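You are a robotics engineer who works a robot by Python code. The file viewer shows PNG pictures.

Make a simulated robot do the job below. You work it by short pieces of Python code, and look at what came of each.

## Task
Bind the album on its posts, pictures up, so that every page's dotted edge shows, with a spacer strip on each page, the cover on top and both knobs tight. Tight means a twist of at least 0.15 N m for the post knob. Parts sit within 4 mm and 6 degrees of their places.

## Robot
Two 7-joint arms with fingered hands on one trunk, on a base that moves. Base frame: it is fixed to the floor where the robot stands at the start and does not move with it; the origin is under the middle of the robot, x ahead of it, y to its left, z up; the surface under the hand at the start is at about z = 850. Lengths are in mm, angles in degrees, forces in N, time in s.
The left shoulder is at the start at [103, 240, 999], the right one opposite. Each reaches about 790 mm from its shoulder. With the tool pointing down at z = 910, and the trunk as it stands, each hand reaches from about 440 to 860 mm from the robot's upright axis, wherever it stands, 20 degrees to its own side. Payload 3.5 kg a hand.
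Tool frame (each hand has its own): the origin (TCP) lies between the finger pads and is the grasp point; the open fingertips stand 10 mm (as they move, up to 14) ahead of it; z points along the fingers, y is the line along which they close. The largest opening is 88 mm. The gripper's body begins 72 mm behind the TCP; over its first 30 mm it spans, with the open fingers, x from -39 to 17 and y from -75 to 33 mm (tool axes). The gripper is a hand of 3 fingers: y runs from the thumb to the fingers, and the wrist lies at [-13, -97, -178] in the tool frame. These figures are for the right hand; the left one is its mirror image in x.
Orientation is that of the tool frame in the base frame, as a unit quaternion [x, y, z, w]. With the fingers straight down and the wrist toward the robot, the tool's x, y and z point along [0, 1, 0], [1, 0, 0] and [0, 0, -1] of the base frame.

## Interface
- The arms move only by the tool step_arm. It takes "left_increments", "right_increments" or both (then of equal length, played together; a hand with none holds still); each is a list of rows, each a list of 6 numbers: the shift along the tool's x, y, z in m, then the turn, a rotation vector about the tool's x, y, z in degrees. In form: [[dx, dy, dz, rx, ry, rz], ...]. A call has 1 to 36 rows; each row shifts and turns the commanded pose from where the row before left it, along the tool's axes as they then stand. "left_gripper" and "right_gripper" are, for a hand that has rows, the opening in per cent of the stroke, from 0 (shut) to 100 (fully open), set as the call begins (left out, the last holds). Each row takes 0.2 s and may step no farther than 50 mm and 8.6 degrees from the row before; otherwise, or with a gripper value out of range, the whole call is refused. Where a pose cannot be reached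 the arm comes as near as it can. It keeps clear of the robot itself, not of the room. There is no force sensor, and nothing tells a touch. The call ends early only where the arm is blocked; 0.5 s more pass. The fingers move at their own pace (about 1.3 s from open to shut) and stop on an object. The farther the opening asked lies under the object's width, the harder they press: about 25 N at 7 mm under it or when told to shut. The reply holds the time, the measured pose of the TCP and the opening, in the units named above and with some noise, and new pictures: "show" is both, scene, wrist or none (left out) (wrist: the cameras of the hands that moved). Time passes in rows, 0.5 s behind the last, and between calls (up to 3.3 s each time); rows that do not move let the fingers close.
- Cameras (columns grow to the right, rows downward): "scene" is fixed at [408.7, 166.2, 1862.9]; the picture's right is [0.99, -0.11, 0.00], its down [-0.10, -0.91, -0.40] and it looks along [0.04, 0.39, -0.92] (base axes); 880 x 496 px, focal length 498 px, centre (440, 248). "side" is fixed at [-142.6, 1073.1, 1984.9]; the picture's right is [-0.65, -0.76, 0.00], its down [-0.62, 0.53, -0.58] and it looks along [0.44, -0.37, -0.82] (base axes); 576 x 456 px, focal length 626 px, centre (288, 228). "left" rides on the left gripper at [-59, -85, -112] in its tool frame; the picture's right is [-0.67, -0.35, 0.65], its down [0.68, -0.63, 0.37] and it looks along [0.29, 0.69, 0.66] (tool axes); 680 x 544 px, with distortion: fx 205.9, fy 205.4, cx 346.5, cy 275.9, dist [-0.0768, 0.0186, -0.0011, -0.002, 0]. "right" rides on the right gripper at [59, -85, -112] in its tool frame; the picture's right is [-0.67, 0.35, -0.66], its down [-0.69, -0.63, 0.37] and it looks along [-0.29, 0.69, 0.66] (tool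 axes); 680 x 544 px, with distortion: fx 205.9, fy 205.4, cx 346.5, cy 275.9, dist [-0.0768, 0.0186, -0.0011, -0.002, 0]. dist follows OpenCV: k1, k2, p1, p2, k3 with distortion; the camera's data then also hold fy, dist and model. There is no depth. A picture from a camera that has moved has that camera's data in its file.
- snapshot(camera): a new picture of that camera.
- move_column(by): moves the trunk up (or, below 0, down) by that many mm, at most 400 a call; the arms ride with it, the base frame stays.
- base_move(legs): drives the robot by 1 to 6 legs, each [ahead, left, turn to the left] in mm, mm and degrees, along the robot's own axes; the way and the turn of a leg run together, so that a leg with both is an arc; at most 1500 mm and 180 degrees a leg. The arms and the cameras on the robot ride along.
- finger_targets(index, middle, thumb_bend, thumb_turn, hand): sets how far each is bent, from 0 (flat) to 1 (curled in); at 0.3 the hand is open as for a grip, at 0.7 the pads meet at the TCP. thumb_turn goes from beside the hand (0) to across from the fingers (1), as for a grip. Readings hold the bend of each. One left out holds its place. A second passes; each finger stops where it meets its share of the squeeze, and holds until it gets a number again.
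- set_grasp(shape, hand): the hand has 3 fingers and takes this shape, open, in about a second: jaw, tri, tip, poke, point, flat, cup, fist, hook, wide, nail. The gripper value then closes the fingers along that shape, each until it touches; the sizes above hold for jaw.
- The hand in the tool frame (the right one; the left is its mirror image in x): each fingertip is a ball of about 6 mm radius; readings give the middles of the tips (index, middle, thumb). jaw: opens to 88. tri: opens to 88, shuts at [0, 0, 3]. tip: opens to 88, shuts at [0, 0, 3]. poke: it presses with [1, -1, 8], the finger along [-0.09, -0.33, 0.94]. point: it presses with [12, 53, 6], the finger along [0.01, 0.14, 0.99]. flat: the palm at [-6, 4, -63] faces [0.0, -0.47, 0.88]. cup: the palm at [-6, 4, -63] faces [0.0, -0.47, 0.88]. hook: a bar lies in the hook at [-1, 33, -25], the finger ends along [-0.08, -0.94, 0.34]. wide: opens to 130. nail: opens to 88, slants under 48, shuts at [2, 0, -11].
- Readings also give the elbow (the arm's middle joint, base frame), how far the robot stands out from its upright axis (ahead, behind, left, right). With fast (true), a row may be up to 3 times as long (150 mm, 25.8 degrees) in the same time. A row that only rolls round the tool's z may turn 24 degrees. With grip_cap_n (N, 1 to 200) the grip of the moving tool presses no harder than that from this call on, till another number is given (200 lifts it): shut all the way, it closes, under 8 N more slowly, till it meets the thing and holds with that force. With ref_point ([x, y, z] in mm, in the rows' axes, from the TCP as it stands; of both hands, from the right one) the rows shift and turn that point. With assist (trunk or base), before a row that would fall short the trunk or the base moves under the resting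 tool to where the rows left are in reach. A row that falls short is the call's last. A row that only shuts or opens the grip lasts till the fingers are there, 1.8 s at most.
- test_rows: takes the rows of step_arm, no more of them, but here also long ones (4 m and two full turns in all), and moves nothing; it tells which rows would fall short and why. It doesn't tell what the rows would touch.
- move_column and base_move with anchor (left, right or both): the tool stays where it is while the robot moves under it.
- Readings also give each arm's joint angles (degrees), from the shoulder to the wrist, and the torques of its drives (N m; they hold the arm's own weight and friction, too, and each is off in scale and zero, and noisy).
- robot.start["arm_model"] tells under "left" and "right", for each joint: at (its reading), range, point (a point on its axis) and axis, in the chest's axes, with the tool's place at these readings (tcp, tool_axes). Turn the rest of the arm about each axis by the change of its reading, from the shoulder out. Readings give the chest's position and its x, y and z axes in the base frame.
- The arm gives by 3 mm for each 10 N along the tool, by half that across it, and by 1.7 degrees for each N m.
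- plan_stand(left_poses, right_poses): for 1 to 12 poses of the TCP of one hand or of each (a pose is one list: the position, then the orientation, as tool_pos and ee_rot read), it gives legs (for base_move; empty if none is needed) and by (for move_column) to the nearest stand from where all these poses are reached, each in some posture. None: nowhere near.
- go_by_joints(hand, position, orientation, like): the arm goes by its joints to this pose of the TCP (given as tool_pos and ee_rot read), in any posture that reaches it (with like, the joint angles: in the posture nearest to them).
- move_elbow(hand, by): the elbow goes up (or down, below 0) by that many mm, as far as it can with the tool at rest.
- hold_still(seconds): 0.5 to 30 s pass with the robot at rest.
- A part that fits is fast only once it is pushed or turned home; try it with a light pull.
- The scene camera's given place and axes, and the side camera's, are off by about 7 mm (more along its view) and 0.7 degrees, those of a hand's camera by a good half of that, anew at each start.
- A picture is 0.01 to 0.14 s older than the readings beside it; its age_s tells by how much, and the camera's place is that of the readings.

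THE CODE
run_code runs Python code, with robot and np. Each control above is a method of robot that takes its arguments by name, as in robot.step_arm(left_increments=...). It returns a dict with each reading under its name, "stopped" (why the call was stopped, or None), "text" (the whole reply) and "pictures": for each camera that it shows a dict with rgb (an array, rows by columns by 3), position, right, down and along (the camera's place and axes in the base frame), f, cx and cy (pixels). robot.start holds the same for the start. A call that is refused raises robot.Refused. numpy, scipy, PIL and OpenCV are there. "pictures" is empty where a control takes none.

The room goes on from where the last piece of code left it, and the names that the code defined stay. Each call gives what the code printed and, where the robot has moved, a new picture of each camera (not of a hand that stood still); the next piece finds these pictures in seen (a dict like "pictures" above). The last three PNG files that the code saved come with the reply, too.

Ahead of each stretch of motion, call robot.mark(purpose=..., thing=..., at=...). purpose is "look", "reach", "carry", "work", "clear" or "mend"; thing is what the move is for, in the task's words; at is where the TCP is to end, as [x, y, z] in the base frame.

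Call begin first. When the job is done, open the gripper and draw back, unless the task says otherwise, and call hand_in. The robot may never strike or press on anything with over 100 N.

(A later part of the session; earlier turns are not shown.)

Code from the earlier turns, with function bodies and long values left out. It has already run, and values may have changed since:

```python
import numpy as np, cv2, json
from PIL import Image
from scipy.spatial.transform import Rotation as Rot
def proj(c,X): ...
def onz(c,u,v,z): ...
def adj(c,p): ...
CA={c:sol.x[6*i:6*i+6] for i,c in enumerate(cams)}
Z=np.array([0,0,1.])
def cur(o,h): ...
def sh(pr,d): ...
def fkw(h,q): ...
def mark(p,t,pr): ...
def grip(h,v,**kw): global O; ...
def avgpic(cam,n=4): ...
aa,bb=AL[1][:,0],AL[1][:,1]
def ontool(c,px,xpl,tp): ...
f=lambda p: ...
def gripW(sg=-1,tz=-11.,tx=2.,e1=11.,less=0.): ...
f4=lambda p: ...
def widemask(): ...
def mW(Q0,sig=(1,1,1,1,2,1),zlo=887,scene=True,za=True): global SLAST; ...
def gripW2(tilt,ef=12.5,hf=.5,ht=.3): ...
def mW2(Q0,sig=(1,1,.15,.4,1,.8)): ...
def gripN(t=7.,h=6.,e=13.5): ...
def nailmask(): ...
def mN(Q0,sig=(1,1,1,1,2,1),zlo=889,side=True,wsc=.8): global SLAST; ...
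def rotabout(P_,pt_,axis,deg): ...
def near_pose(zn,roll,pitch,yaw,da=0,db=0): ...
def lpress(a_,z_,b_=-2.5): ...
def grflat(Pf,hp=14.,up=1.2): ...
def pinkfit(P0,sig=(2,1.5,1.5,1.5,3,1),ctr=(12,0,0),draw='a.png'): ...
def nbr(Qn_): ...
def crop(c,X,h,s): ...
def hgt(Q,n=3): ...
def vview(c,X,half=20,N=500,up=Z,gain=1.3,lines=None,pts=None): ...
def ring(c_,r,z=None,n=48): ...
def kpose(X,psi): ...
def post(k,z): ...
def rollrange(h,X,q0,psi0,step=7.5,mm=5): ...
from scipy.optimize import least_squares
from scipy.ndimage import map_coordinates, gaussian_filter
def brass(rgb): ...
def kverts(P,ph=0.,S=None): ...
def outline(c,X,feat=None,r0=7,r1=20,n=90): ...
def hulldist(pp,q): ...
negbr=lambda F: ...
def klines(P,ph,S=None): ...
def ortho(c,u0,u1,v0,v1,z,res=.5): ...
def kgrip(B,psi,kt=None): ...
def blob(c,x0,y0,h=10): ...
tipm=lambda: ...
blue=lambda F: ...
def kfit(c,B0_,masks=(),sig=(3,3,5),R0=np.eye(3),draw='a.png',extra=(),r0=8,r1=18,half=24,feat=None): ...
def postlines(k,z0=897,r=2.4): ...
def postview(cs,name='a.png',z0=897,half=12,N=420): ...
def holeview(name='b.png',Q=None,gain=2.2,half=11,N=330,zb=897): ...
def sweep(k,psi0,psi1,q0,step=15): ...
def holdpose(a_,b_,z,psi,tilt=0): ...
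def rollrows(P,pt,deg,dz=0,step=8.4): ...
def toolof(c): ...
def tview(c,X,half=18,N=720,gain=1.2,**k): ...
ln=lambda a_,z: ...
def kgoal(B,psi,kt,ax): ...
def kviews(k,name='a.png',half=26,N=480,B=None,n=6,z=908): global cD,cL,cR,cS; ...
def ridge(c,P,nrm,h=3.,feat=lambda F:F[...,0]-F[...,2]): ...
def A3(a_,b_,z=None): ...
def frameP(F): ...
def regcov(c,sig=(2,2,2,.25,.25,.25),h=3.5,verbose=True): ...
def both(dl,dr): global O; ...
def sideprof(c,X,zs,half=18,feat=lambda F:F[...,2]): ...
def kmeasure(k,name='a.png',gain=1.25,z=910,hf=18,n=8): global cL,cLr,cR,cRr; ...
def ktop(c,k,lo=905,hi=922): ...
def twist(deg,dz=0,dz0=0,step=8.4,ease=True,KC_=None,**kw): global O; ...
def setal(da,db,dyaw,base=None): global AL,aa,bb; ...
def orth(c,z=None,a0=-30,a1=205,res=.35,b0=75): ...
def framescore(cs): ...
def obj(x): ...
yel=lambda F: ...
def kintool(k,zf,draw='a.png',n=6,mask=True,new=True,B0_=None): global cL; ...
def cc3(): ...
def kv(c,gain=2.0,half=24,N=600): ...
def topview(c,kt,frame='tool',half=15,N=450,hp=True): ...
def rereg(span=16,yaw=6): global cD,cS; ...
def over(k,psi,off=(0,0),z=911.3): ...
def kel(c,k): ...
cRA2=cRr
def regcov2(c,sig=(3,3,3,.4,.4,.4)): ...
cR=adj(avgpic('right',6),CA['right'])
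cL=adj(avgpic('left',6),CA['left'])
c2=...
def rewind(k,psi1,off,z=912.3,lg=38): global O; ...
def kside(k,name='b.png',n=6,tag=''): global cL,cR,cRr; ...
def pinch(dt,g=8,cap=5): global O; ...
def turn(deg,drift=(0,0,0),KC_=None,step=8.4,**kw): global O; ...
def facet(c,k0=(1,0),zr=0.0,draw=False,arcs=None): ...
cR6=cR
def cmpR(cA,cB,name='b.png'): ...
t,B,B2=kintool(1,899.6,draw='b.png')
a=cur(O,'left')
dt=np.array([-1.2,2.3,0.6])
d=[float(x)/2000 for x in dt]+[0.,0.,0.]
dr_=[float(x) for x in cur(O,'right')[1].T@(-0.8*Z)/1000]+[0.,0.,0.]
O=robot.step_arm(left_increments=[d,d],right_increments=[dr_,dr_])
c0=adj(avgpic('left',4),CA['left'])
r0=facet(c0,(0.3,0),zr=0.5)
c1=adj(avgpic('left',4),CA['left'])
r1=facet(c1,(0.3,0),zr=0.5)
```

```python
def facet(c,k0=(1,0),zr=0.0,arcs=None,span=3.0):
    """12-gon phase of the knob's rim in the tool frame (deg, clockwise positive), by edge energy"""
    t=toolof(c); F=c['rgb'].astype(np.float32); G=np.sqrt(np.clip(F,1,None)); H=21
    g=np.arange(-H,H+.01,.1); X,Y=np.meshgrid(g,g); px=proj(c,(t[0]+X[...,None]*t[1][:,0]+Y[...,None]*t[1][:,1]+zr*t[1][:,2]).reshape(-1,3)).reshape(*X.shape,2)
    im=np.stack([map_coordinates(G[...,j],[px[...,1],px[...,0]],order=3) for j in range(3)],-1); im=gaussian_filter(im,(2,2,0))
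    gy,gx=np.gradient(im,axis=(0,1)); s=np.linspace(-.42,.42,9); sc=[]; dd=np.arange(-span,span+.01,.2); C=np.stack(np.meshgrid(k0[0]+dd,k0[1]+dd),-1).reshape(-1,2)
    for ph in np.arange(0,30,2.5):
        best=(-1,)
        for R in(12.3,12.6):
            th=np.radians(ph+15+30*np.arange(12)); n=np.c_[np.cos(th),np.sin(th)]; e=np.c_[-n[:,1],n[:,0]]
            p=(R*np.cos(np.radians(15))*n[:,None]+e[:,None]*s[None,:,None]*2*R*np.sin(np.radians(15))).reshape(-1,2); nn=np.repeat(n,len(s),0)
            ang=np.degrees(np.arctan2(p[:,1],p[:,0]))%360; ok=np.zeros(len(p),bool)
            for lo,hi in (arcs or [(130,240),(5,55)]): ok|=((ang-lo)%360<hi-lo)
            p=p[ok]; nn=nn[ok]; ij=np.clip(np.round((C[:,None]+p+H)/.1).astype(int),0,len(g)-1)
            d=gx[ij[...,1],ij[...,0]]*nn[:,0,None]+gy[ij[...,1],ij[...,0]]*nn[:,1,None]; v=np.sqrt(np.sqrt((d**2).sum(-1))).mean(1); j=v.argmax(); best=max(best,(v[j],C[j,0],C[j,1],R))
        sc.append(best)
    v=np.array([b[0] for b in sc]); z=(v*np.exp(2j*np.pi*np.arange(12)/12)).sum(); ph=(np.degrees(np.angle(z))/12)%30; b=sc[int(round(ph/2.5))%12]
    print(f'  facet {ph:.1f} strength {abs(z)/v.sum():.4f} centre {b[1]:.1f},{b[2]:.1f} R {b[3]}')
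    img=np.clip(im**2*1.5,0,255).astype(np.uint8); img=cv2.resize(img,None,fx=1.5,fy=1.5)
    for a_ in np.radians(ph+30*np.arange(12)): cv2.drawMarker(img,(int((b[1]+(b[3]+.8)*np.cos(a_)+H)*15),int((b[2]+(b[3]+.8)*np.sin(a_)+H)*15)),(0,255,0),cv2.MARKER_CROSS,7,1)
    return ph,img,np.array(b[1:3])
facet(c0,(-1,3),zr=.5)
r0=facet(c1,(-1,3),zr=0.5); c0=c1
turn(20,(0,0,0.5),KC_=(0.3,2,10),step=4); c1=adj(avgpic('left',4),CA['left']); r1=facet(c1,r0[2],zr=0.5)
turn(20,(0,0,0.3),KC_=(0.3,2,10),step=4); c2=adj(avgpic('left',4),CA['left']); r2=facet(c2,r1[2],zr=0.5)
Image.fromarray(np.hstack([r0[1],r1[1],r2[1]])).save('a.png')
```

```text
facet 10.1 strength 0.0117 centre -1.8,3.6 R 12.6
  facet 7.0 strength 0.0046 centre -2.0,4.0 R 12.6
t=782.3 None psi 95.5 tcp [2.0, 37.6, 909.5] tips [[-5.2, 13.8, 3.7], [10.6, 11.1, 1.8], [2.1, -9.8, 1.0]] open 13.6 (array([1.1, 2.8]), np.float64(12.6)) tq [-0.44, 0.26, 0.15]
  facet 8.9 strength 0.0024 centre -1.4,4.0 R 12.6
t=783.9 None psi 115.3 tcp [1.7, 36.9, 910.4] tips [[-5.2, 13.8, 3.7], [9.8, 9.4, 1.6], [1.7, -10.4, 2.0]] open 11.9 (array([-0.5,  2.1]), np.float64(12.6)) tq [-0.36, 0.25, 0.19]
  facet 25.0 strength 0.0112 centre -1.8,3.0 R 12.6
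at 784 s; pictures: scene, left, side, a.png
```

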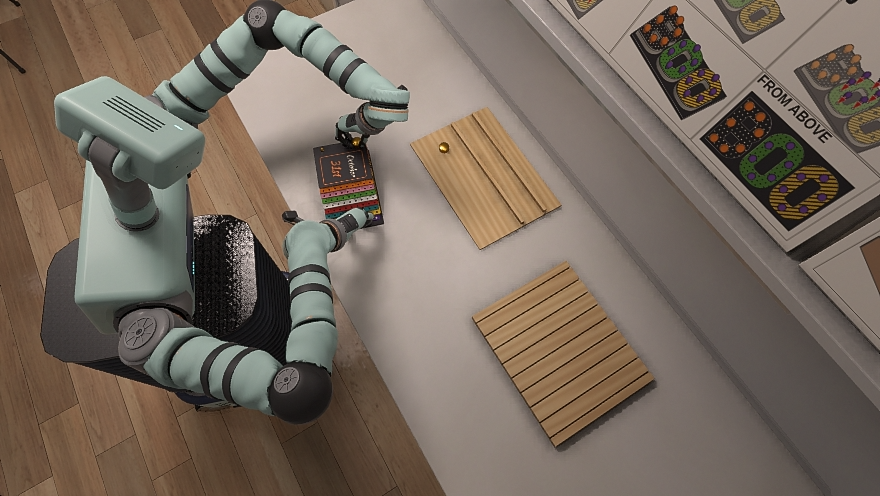

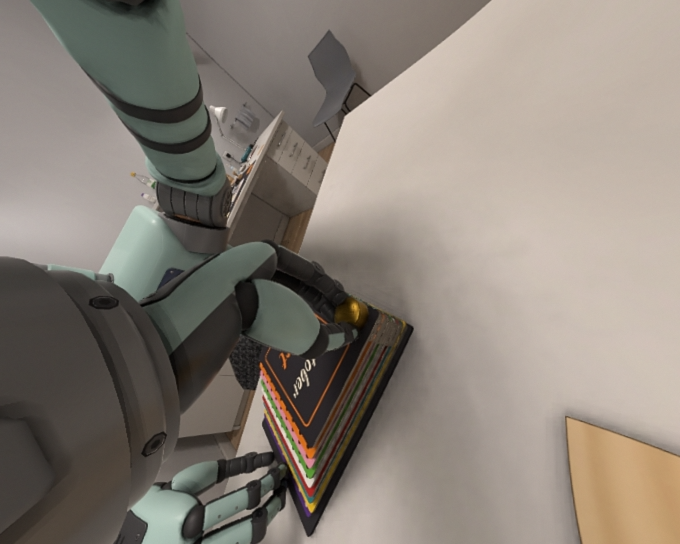

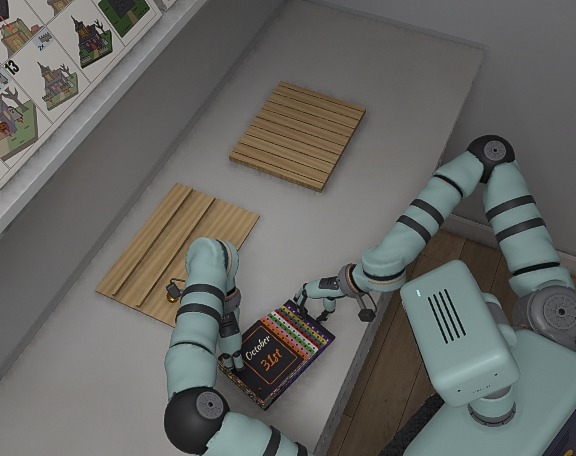

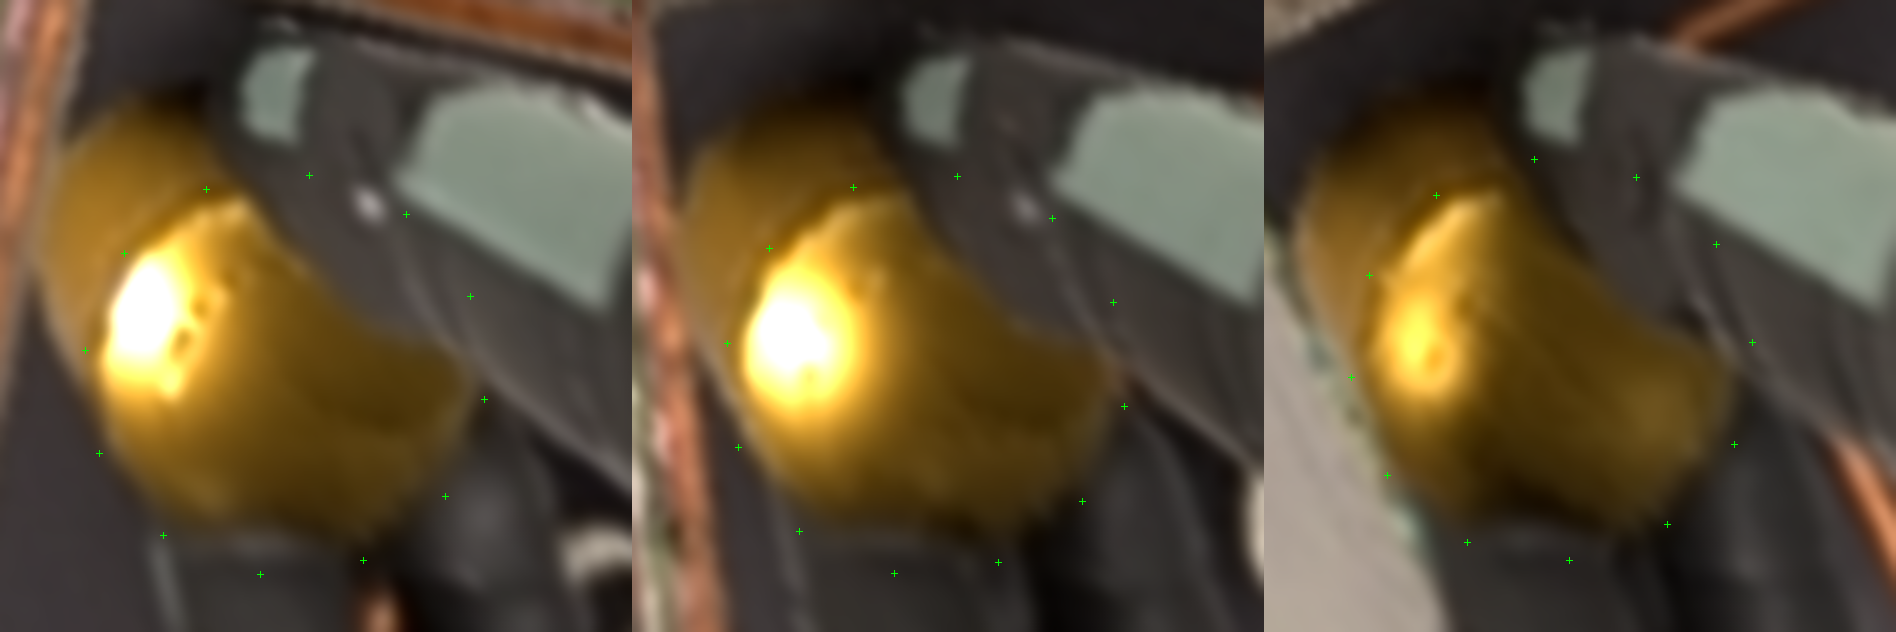

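```python
def jac(h,q):
    q=np.array(q,float); P0=fkw(h,q)[0]; J=np.zeros((6,7))
    for j in range(7):
        d=q.copy(); d[j]+=.01; P=fkw(h,d)[0]; J[:3,j]=P0[1].T@(P[0]-P0[0])/np.radians(.01)/1000; J[3:,j]=Rot.from_matrix(P0[1].T@P[1]).as_rotvec()/np.radians(.01)
    return J
print(jac('left',O['left_joint angles']).round(3))
kside(1,'b.png',tag='A 7th stroke 115')
Image.fromarray(np.hstack([kv(c,half=18,N=640,gain=g) for c,g in((c0,1.5),(c1,1.5),(cL,2.0))])).save('a.png')
```

```text
[[ 0.08 -0.3   0.21  0.14  0.18  0.08 -0.03]
 [-0.12  0.07 -0.12  0.18  0.07  0.14  0.01]
 [-0.38 -0.1  -0.19  0.09 -0.03 -0.07 -0.01]
 [ 0.91  0.36  0.71 -0.49 -0.41 -0.73  0.  ]
 [-0.32  0.23  0.56 -0.03  0.89  0.07 -0.6 ]
 [ 0.28 -0.91  0.42  0.87 -0.2  -0.68 -0.8 ]]
  coarse [ 4.  -0.4  0.8]
  cam shift [-2.31 -2.43 -1.75] rot [ 0.46  0.12 -1.23] n [11, 17, 13, 7] rms px 0.07
[('A 5th stroke 120', np.float64(913.99), np.float64(15.6)), ('A 6th stroke 132', np.float64(913.87), np.float64(15.1)), ('A 6th stroke 147', np.float64(914.02), np.float64(15.1)), ('A 7th stroke 115', np.float64(914.19), np.float64(14.9))]
at 784 s; pictures: b.png, a.png
```

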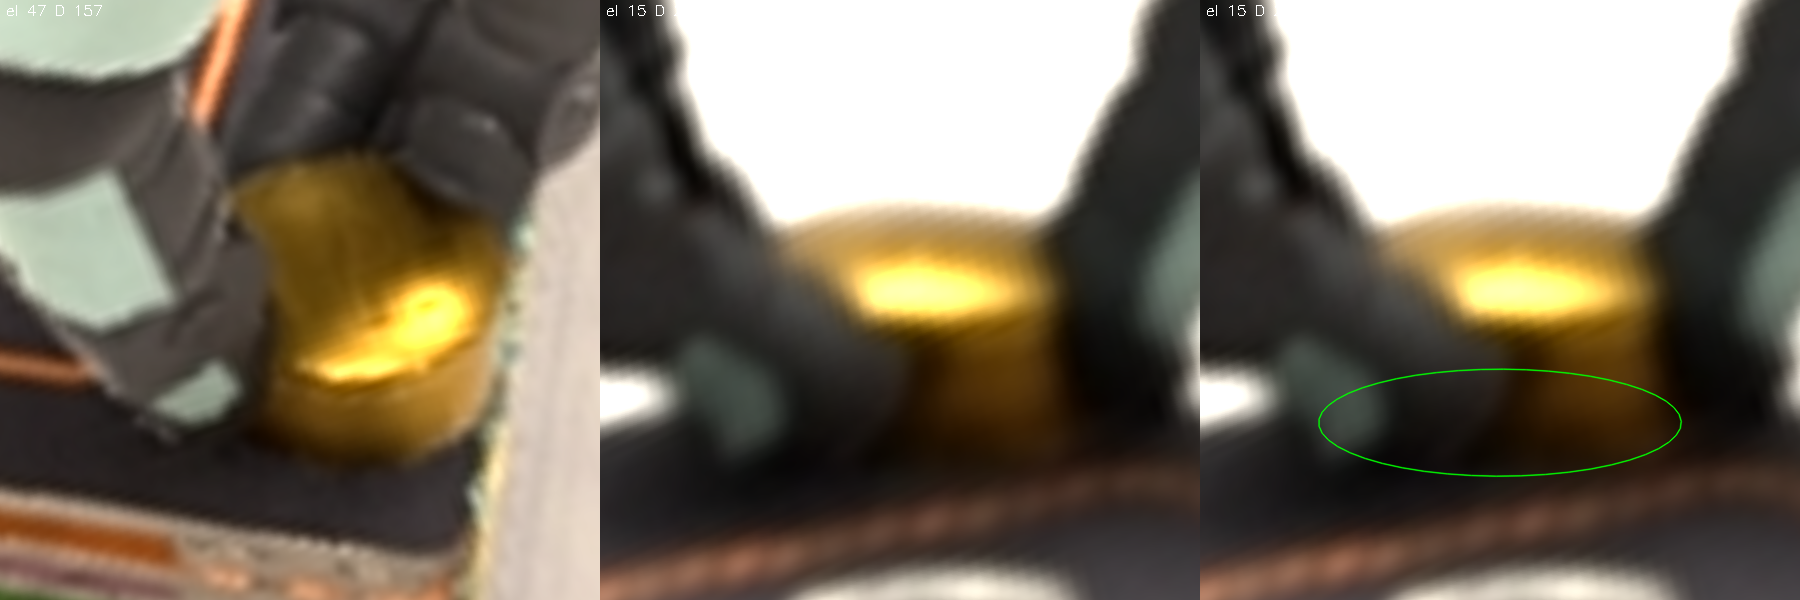

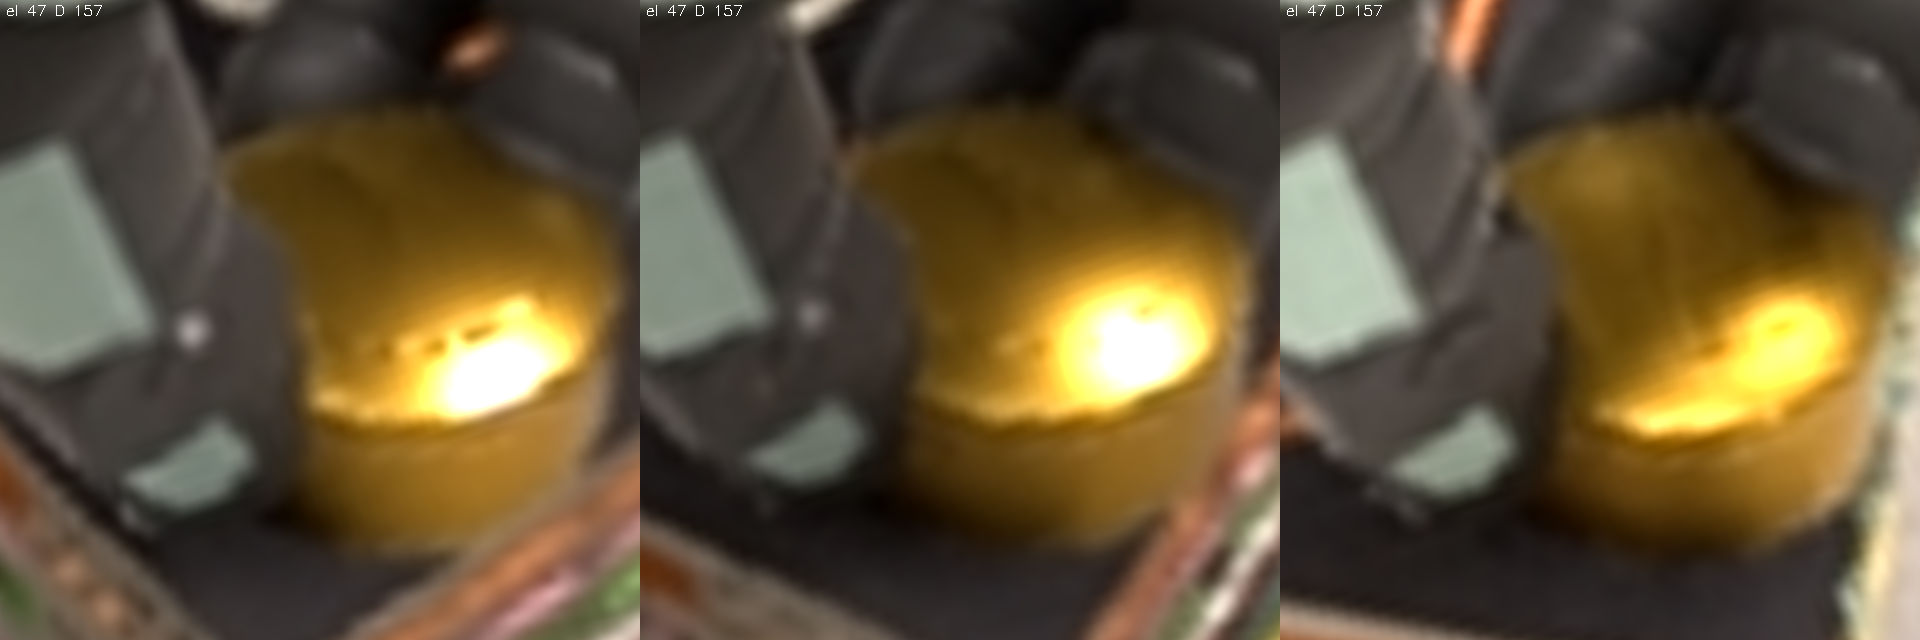

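```python
def stroke(steps,k0,drift=(0,0,0),lim=3.5,step=6):
    global c1
    ims=[]; k=np.array(k0,float); k00=k.copy()
    for dg in steps:
        turn(dg,drift,KC_=(k[0]+.3,k[1]-1,10),step=step); c1=adj(avgpic('left',3),CA['left']); r=facet(c1,k,zr=0.5); k=r[2]; ims.append(kv(c1,half=20,N=480,gain=1.7))
        if abs(k[0])>lim+1.5 or np.linalg.norm(k-k00)>lim or O['left_opening']<9.5: print('wandering'); break
    Image.fromarray(np.hstack(ims)).save('a.png'); return k
k=stroke([25,25,25],(-1.8,3.0),drift=(0,0,0.1))
```

```text
t=786.3 None psi 140.1 tcp [1.4, 37.0, 912.3] tips [[-5.2, 13.8, 3.7], [8.8, 10.0, 1.5], [2.1, -11.5, 1.9]] open 11.9 (array([-1.1,  1.3]), np.float64(13.2)) tq [-0.68, 0.07, 0.21]
  facet 2.9 strength 0.0098 centre -2.6,2.8 R 12.6
t=787.8 None psi 165.2 tcp [0.5, 35.3, 911.5] tips [[-4.9, 12.8, 4.5], [10.1, 9.8, 1.8], [0.9, -11.0, 2.2]] open 11.1 (array([0.6, 1.5]), np.float64(12.5)) tq [-0.27, 0.34, 0.07]
  facet 25.8 strength 0.0059 centre -3.6,2.8 R 12.6
t=789.4 None psi 190.3 tcp [-0.8, 34.9, 910.8] tips [[-5.0, 14.2, 3.4], [9.2, 10.4, 2.2], [0.9, -11.0, 2.2]] open 10.8 (array([-0.7,  1.9]), np.float64(13.0)) tq [-0.43, 0.16, 0.1]
  facet 26.5 strength 0.0065 centre -3.4,2.8 R 12.6
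at 789 s; pictures: scene, left, side, a.png
```

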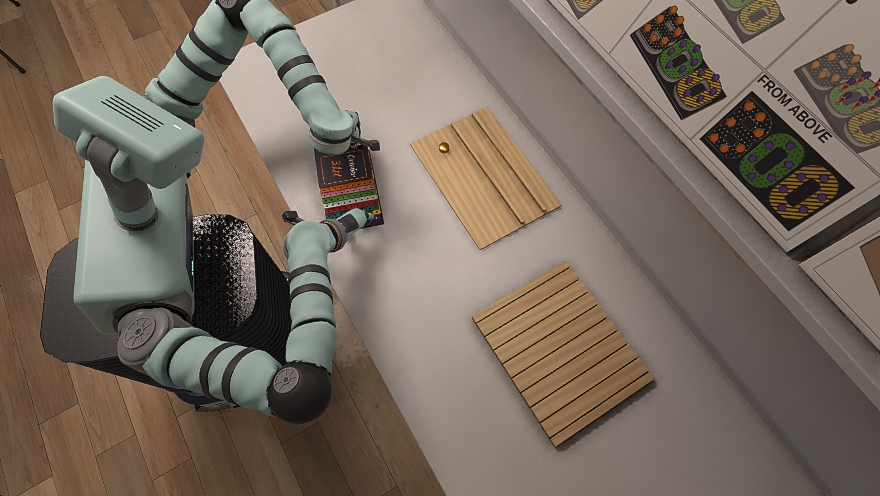

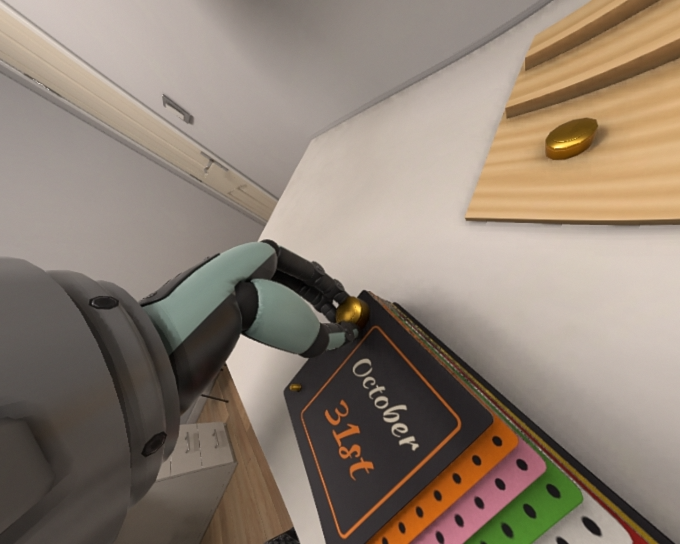

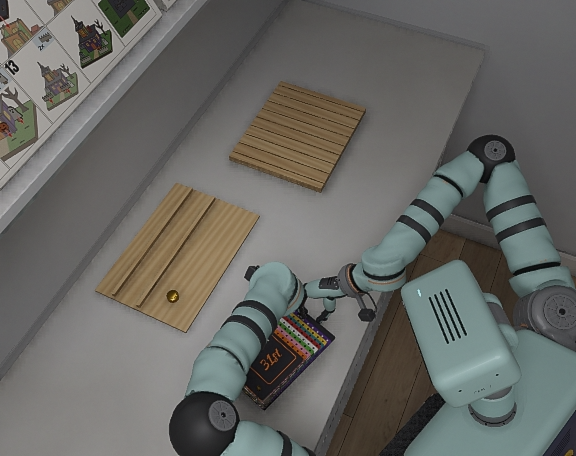

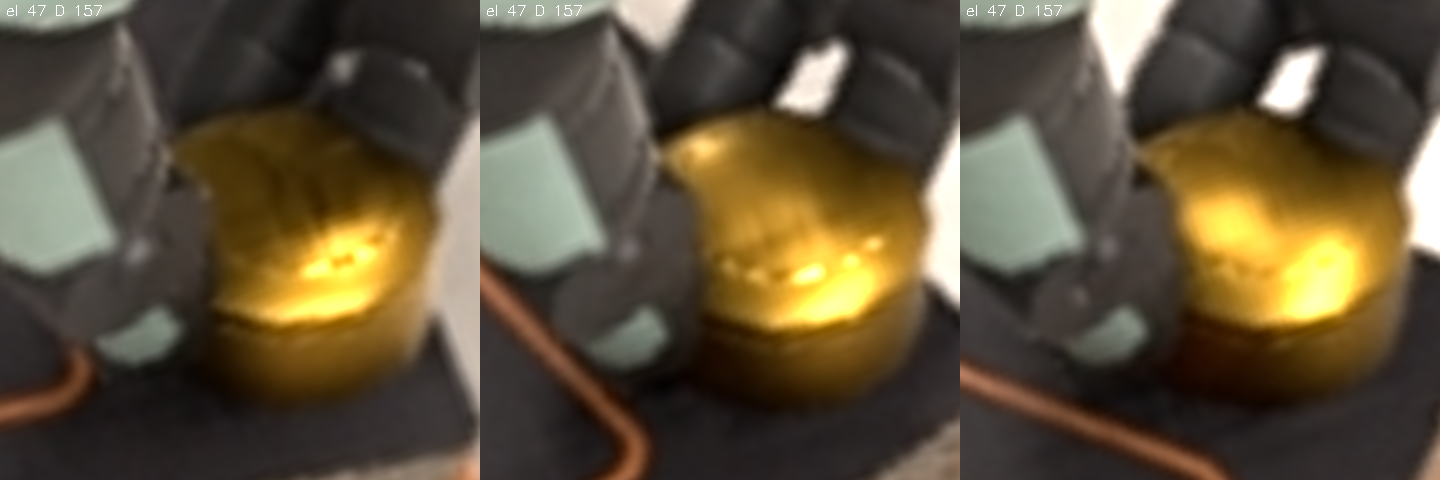

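```python
cA=c1
k=stroke([45],k); cB=c1
k=stroke([45],k); cC=c1
Image.fromarray(np.hstack([kv(c,half=20,N=640,gain=1.7) for c in(cA,cB,cC)])).save('a.png')
```

```text
t=791.5 None psi 235.3 tcp [-5.8, 32.5, 911.2] tips [[-5.6, 13.6, 3.2], [9.0, 8.0, 1.7], [2.9, -7.9, 1.8]] open 10.5 (array([-1.3,  2.9]), np.float64(11.6)) tq [-0.42, -0.98, 0.16]
  facet 12.3 strength 0.0073 centre -6.4,3.6 R 12.6
wandering
t=793.9 None psi 280.3 tcp [-9.0, 39.3, 912.1] tips [[-6.4, 13.3, 3.6], [9.1, 6.8, 1.7], [2.3, -7.8, 0.8]] open 10.2 (array([-1.6,  2.9]), np.float64(11.4)) tq [0.59, -1.12, 0.28]
  facet 13.3 strength 0.0130 centre -7.6,3.4 R 12.6
wandering
at 794 s; pictures: scene, left, side, a.png
```

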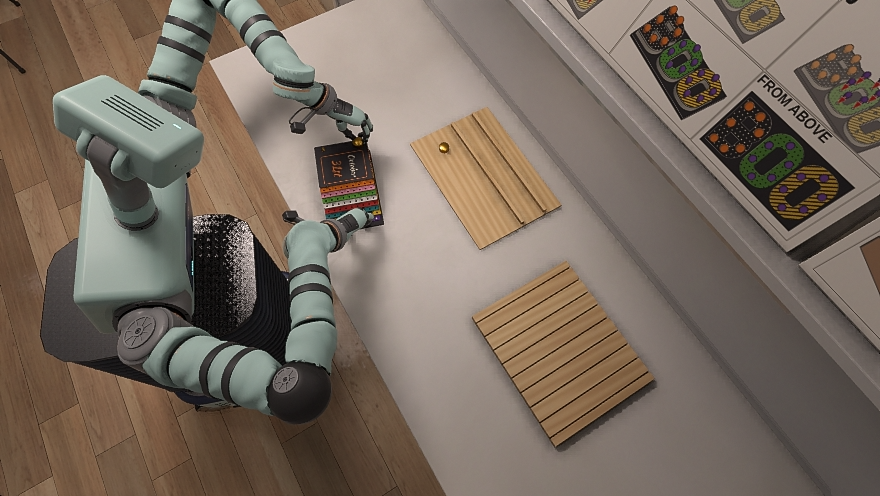

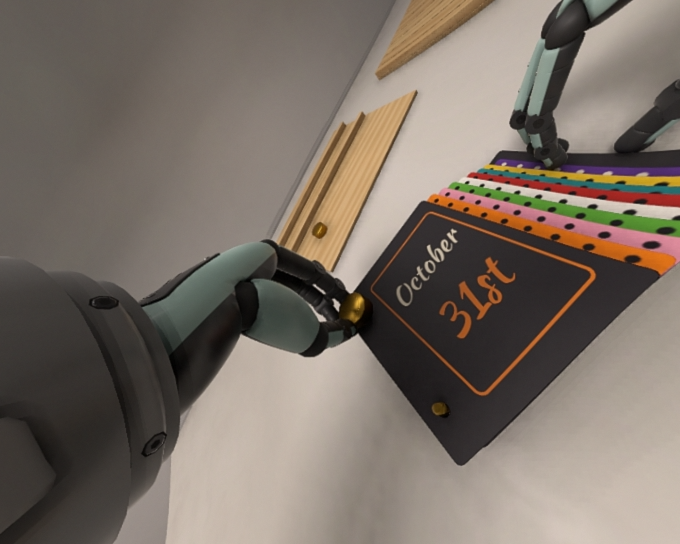

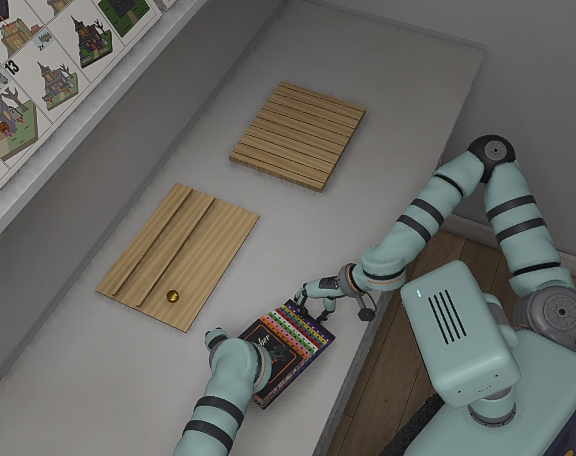

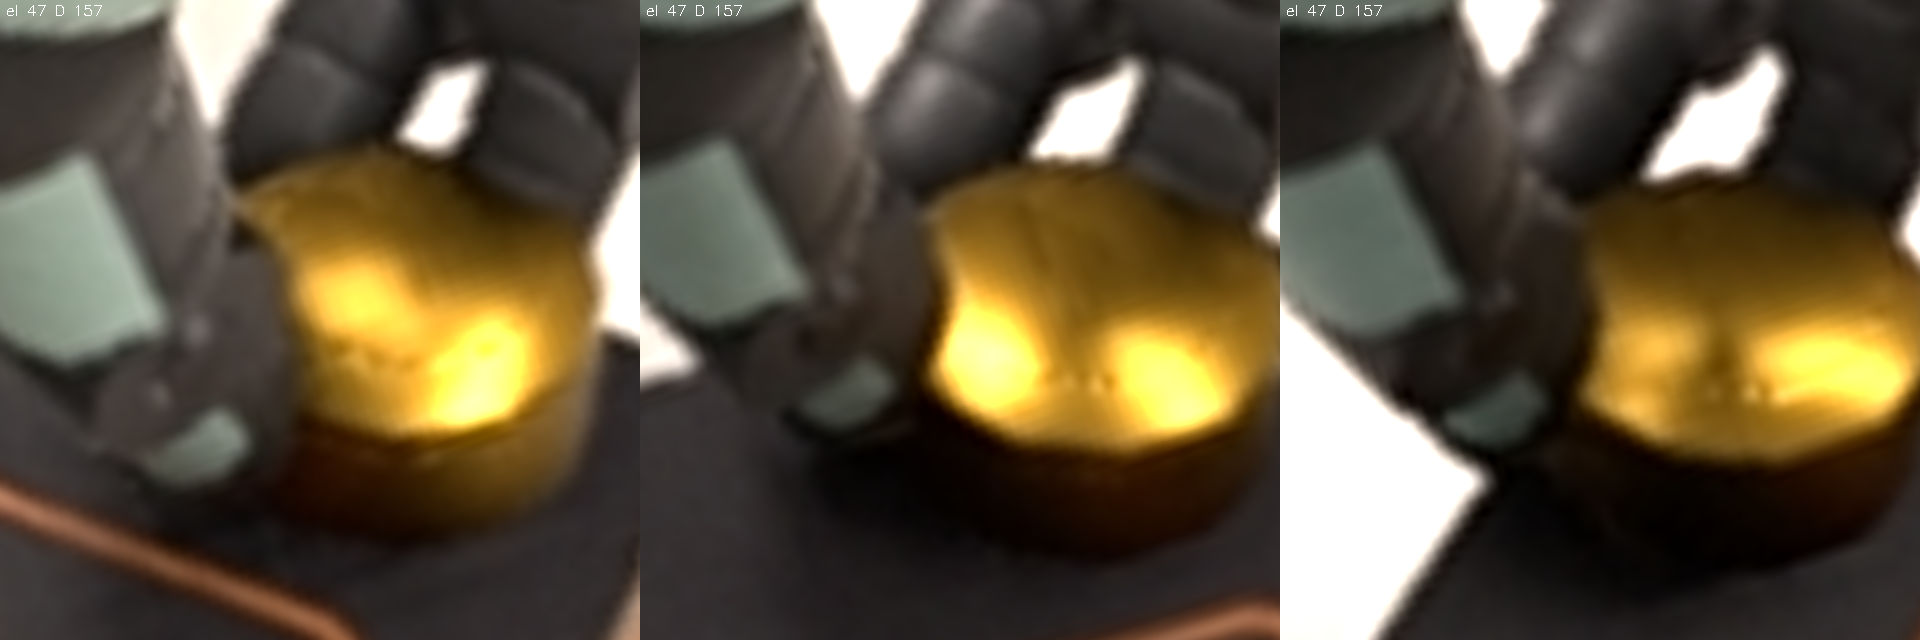

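```python
grip('left',38)
rereg(span=10,yaw=4.5)
rewind(1,120,(0.8,-0.8),z=912.0,lg=38)
kside(1,'b.png',tag='A after 7th')
t,B,B2=kintool(1,899.6,new=False,draw=None); r0=facet(cL,(B2-t[0])@t[1][:,:2],arcs=[(110,250),(-30,60)],zr=1)
cmpR(cRA2,cR,'a.png')
```

```text
t=796.1 None [623.78 648.43 911.3 ] open 33.7 [[-5.3, 23.0, 3.6], [9.2, 22.0, 3.3], [-0.2, -24.7, 3.6]] [0.54, 0.55, 0.55, 1.0]
album moved [-2.2   0.45  0.39] score 1404 posts mid [587.7 658.2   0. ] from start 9.9 yaw -1.4
t 801.0 tcp [-0.7, 39.6, 912.1] open 33.7 q [132, 53, -107, 83, -107, 146, -38]
  coarse [ 3.8 -2.4  1.6]
  cam shift [ 0.3  -0.94 -1.99] rot [ 0.69 -0.22 -0.5 ] n [9, 17, 13, 0] rms px 0.06
[('A 6th stroke 132', np.float64(913.87), np.float64(15.1)), ('A 6th stroke 147', np.float64(914.02), np.float64(15.1)), ('A 7th stroke 115', np.float64(914.19), np.float64(14.9)), ('A after 7th', np.float64(914.55), np.float64(14.8))]
  knob [618.01 643.18 894.62] facet 8.3 n 75 inliers 41
  free depth: tool [ 5.22  3.91 17.63] alb [4.0, 33.6, 894.6] | at foot z 899.6 : tool [ 2.52  0.44 12.62] alb [3.3, 37.9, 899.6] | tcp [1.3, 39.6, 912.2]
  facet 25.4 strength 0.0088 centre 1.9,-0.2 R 12.6
at 801 s; pictures: scene, left, side, b.png, a.png
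```

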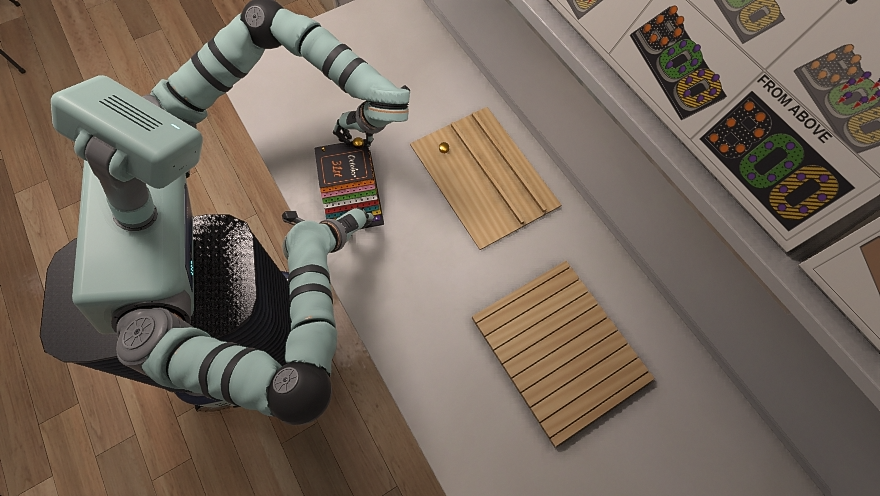

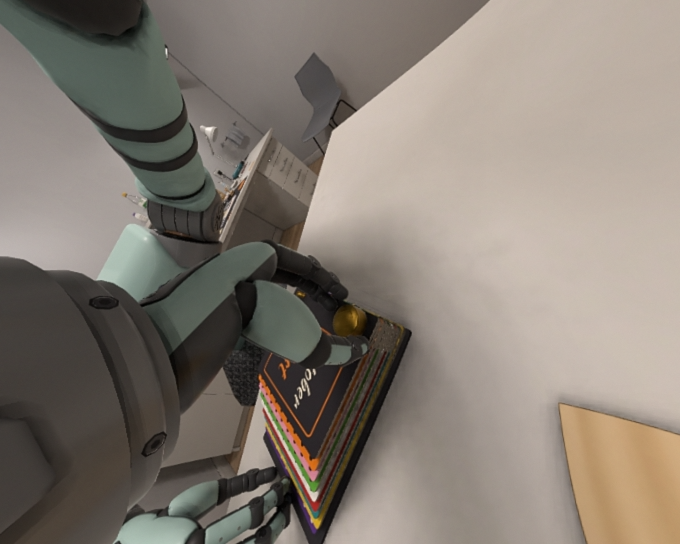

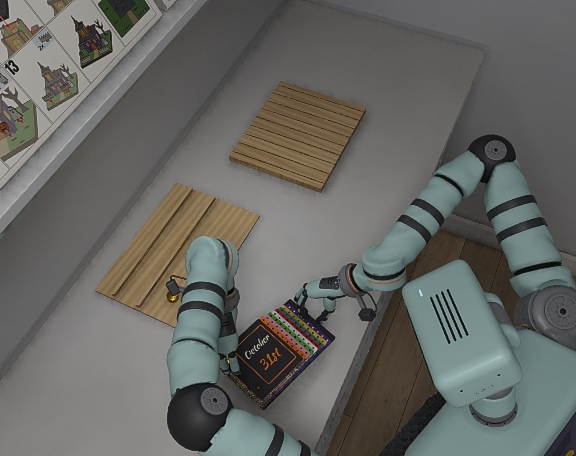

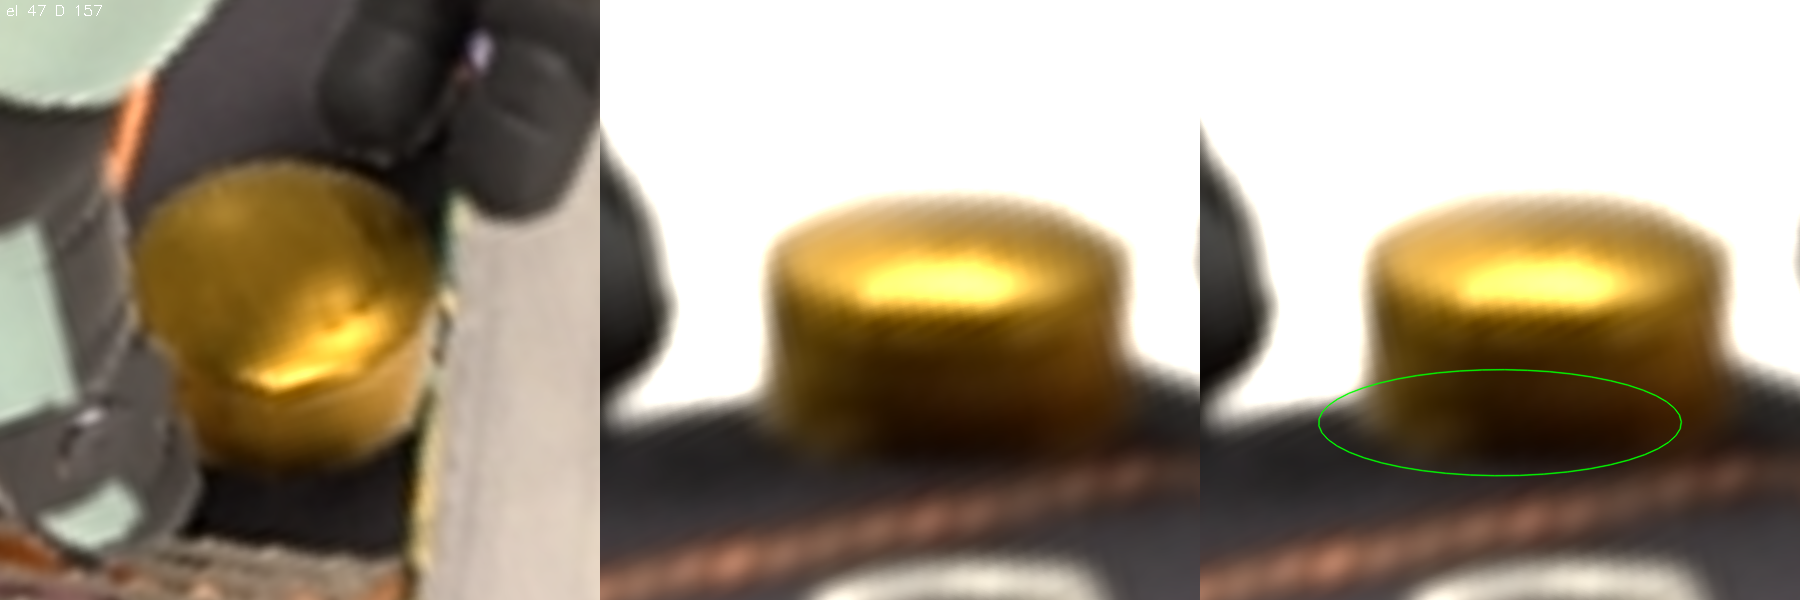

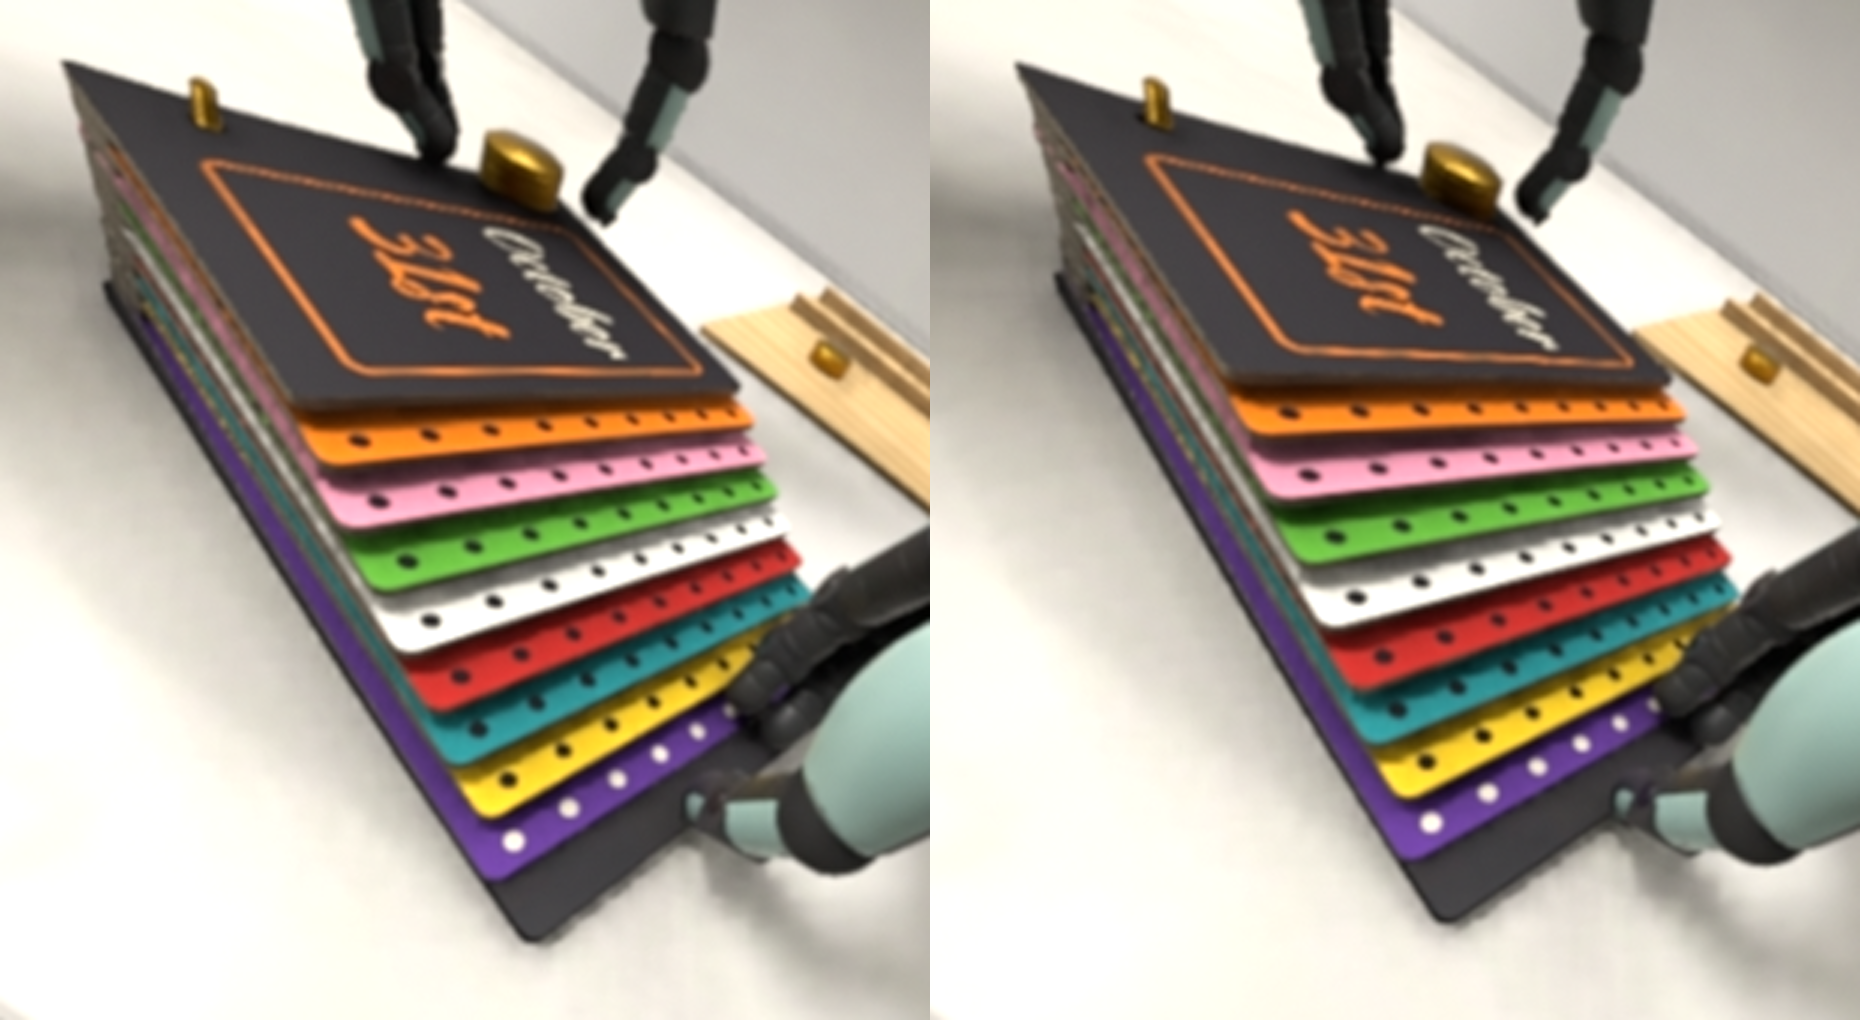

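```python
def mkcam(c,x):
    R=Rot.from_rotvec(np.radians(x[3:])).as_matrix(); return dict(c,position=c['position']+x[:3],right=R@c['right'],down=R@c['down'],along=R@c['along'])
ref=cRA2
def bgalign(c,ref=ref):
    """pose of picture c from the still counter and tray, against ref"""
    g=lambda c:gaussian_filter(np.log(c['rgb'].astype(np.float32).mean(2)+10),1.0)
    A=g(ref); Bm=g(c); gy,gx=np.gradient(A); m=np.hypot(gx,gy)>.012
    M=np.zeros(A.shape,np.uint8)
    for poly in([(335,160),(360,150),(455,222),(440,228),(400,222)],[(0,345),(300,520),(330,543),(290,543),(0,368)],[(150,0),(185,0),(200,35),(185,40)],[(335,125),(345,120),(365,145),(352,150)],[(440,190),(500,225),(485,235),(435,205)]): cv2.fillPoly(M,[np.array(poly)],1)
    v,u=np.where(m&(M>0)); P=np.array([onz(ref,a_,b_,851) for a_,b_ in zip(u,v)]); a0=A[v,u]
    c0=dict(c,**{k:ref[k] for k in('position','right','down','along')})
    def f(x):
        px=proj(mkcam(c0,x[:6]),P); return np.r_[(map_coordinates(Bm,[px[:,1],px[:,0]],order=1,mode='nearest')-a0-x[6])/.02,x[:3]/1.5,x[3:6]/.7]
    r=least_squares(f,np.zeros(7),loss='soft_l1',diff_step=None,x_scale=[1,1,1,.2,.2,.2,.05]); print('  bg',r.x.round(2),len(P),np.median(np.abs(r.fun)).round(2)); return mkcam(c0,r.x[:6])
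ims=[]; CC=[]
for c in(cRA2,cR6,cR):
    cc=bgalign(c); CC.append(cc)
    ims.append(np.vstack([vview(cc,post(0,905)+2*aa,14,560,gain=1.3),vview(cc,post(1,908),20,560,gain=1.3)]))
Image.fromarray(np.hstack(ims)).save('a.png')
```

```text
bg [0. 0. 0. 0. 0. 0. 0.] 7550 0.0
  bg [0.   0.   0.   0.   0.   0.   0.12] 7550 4.75
  bg [0.   0.   0.   0.   0.   0.   0.04] 7550 3.94
at 801 s; pictures: a.png
```

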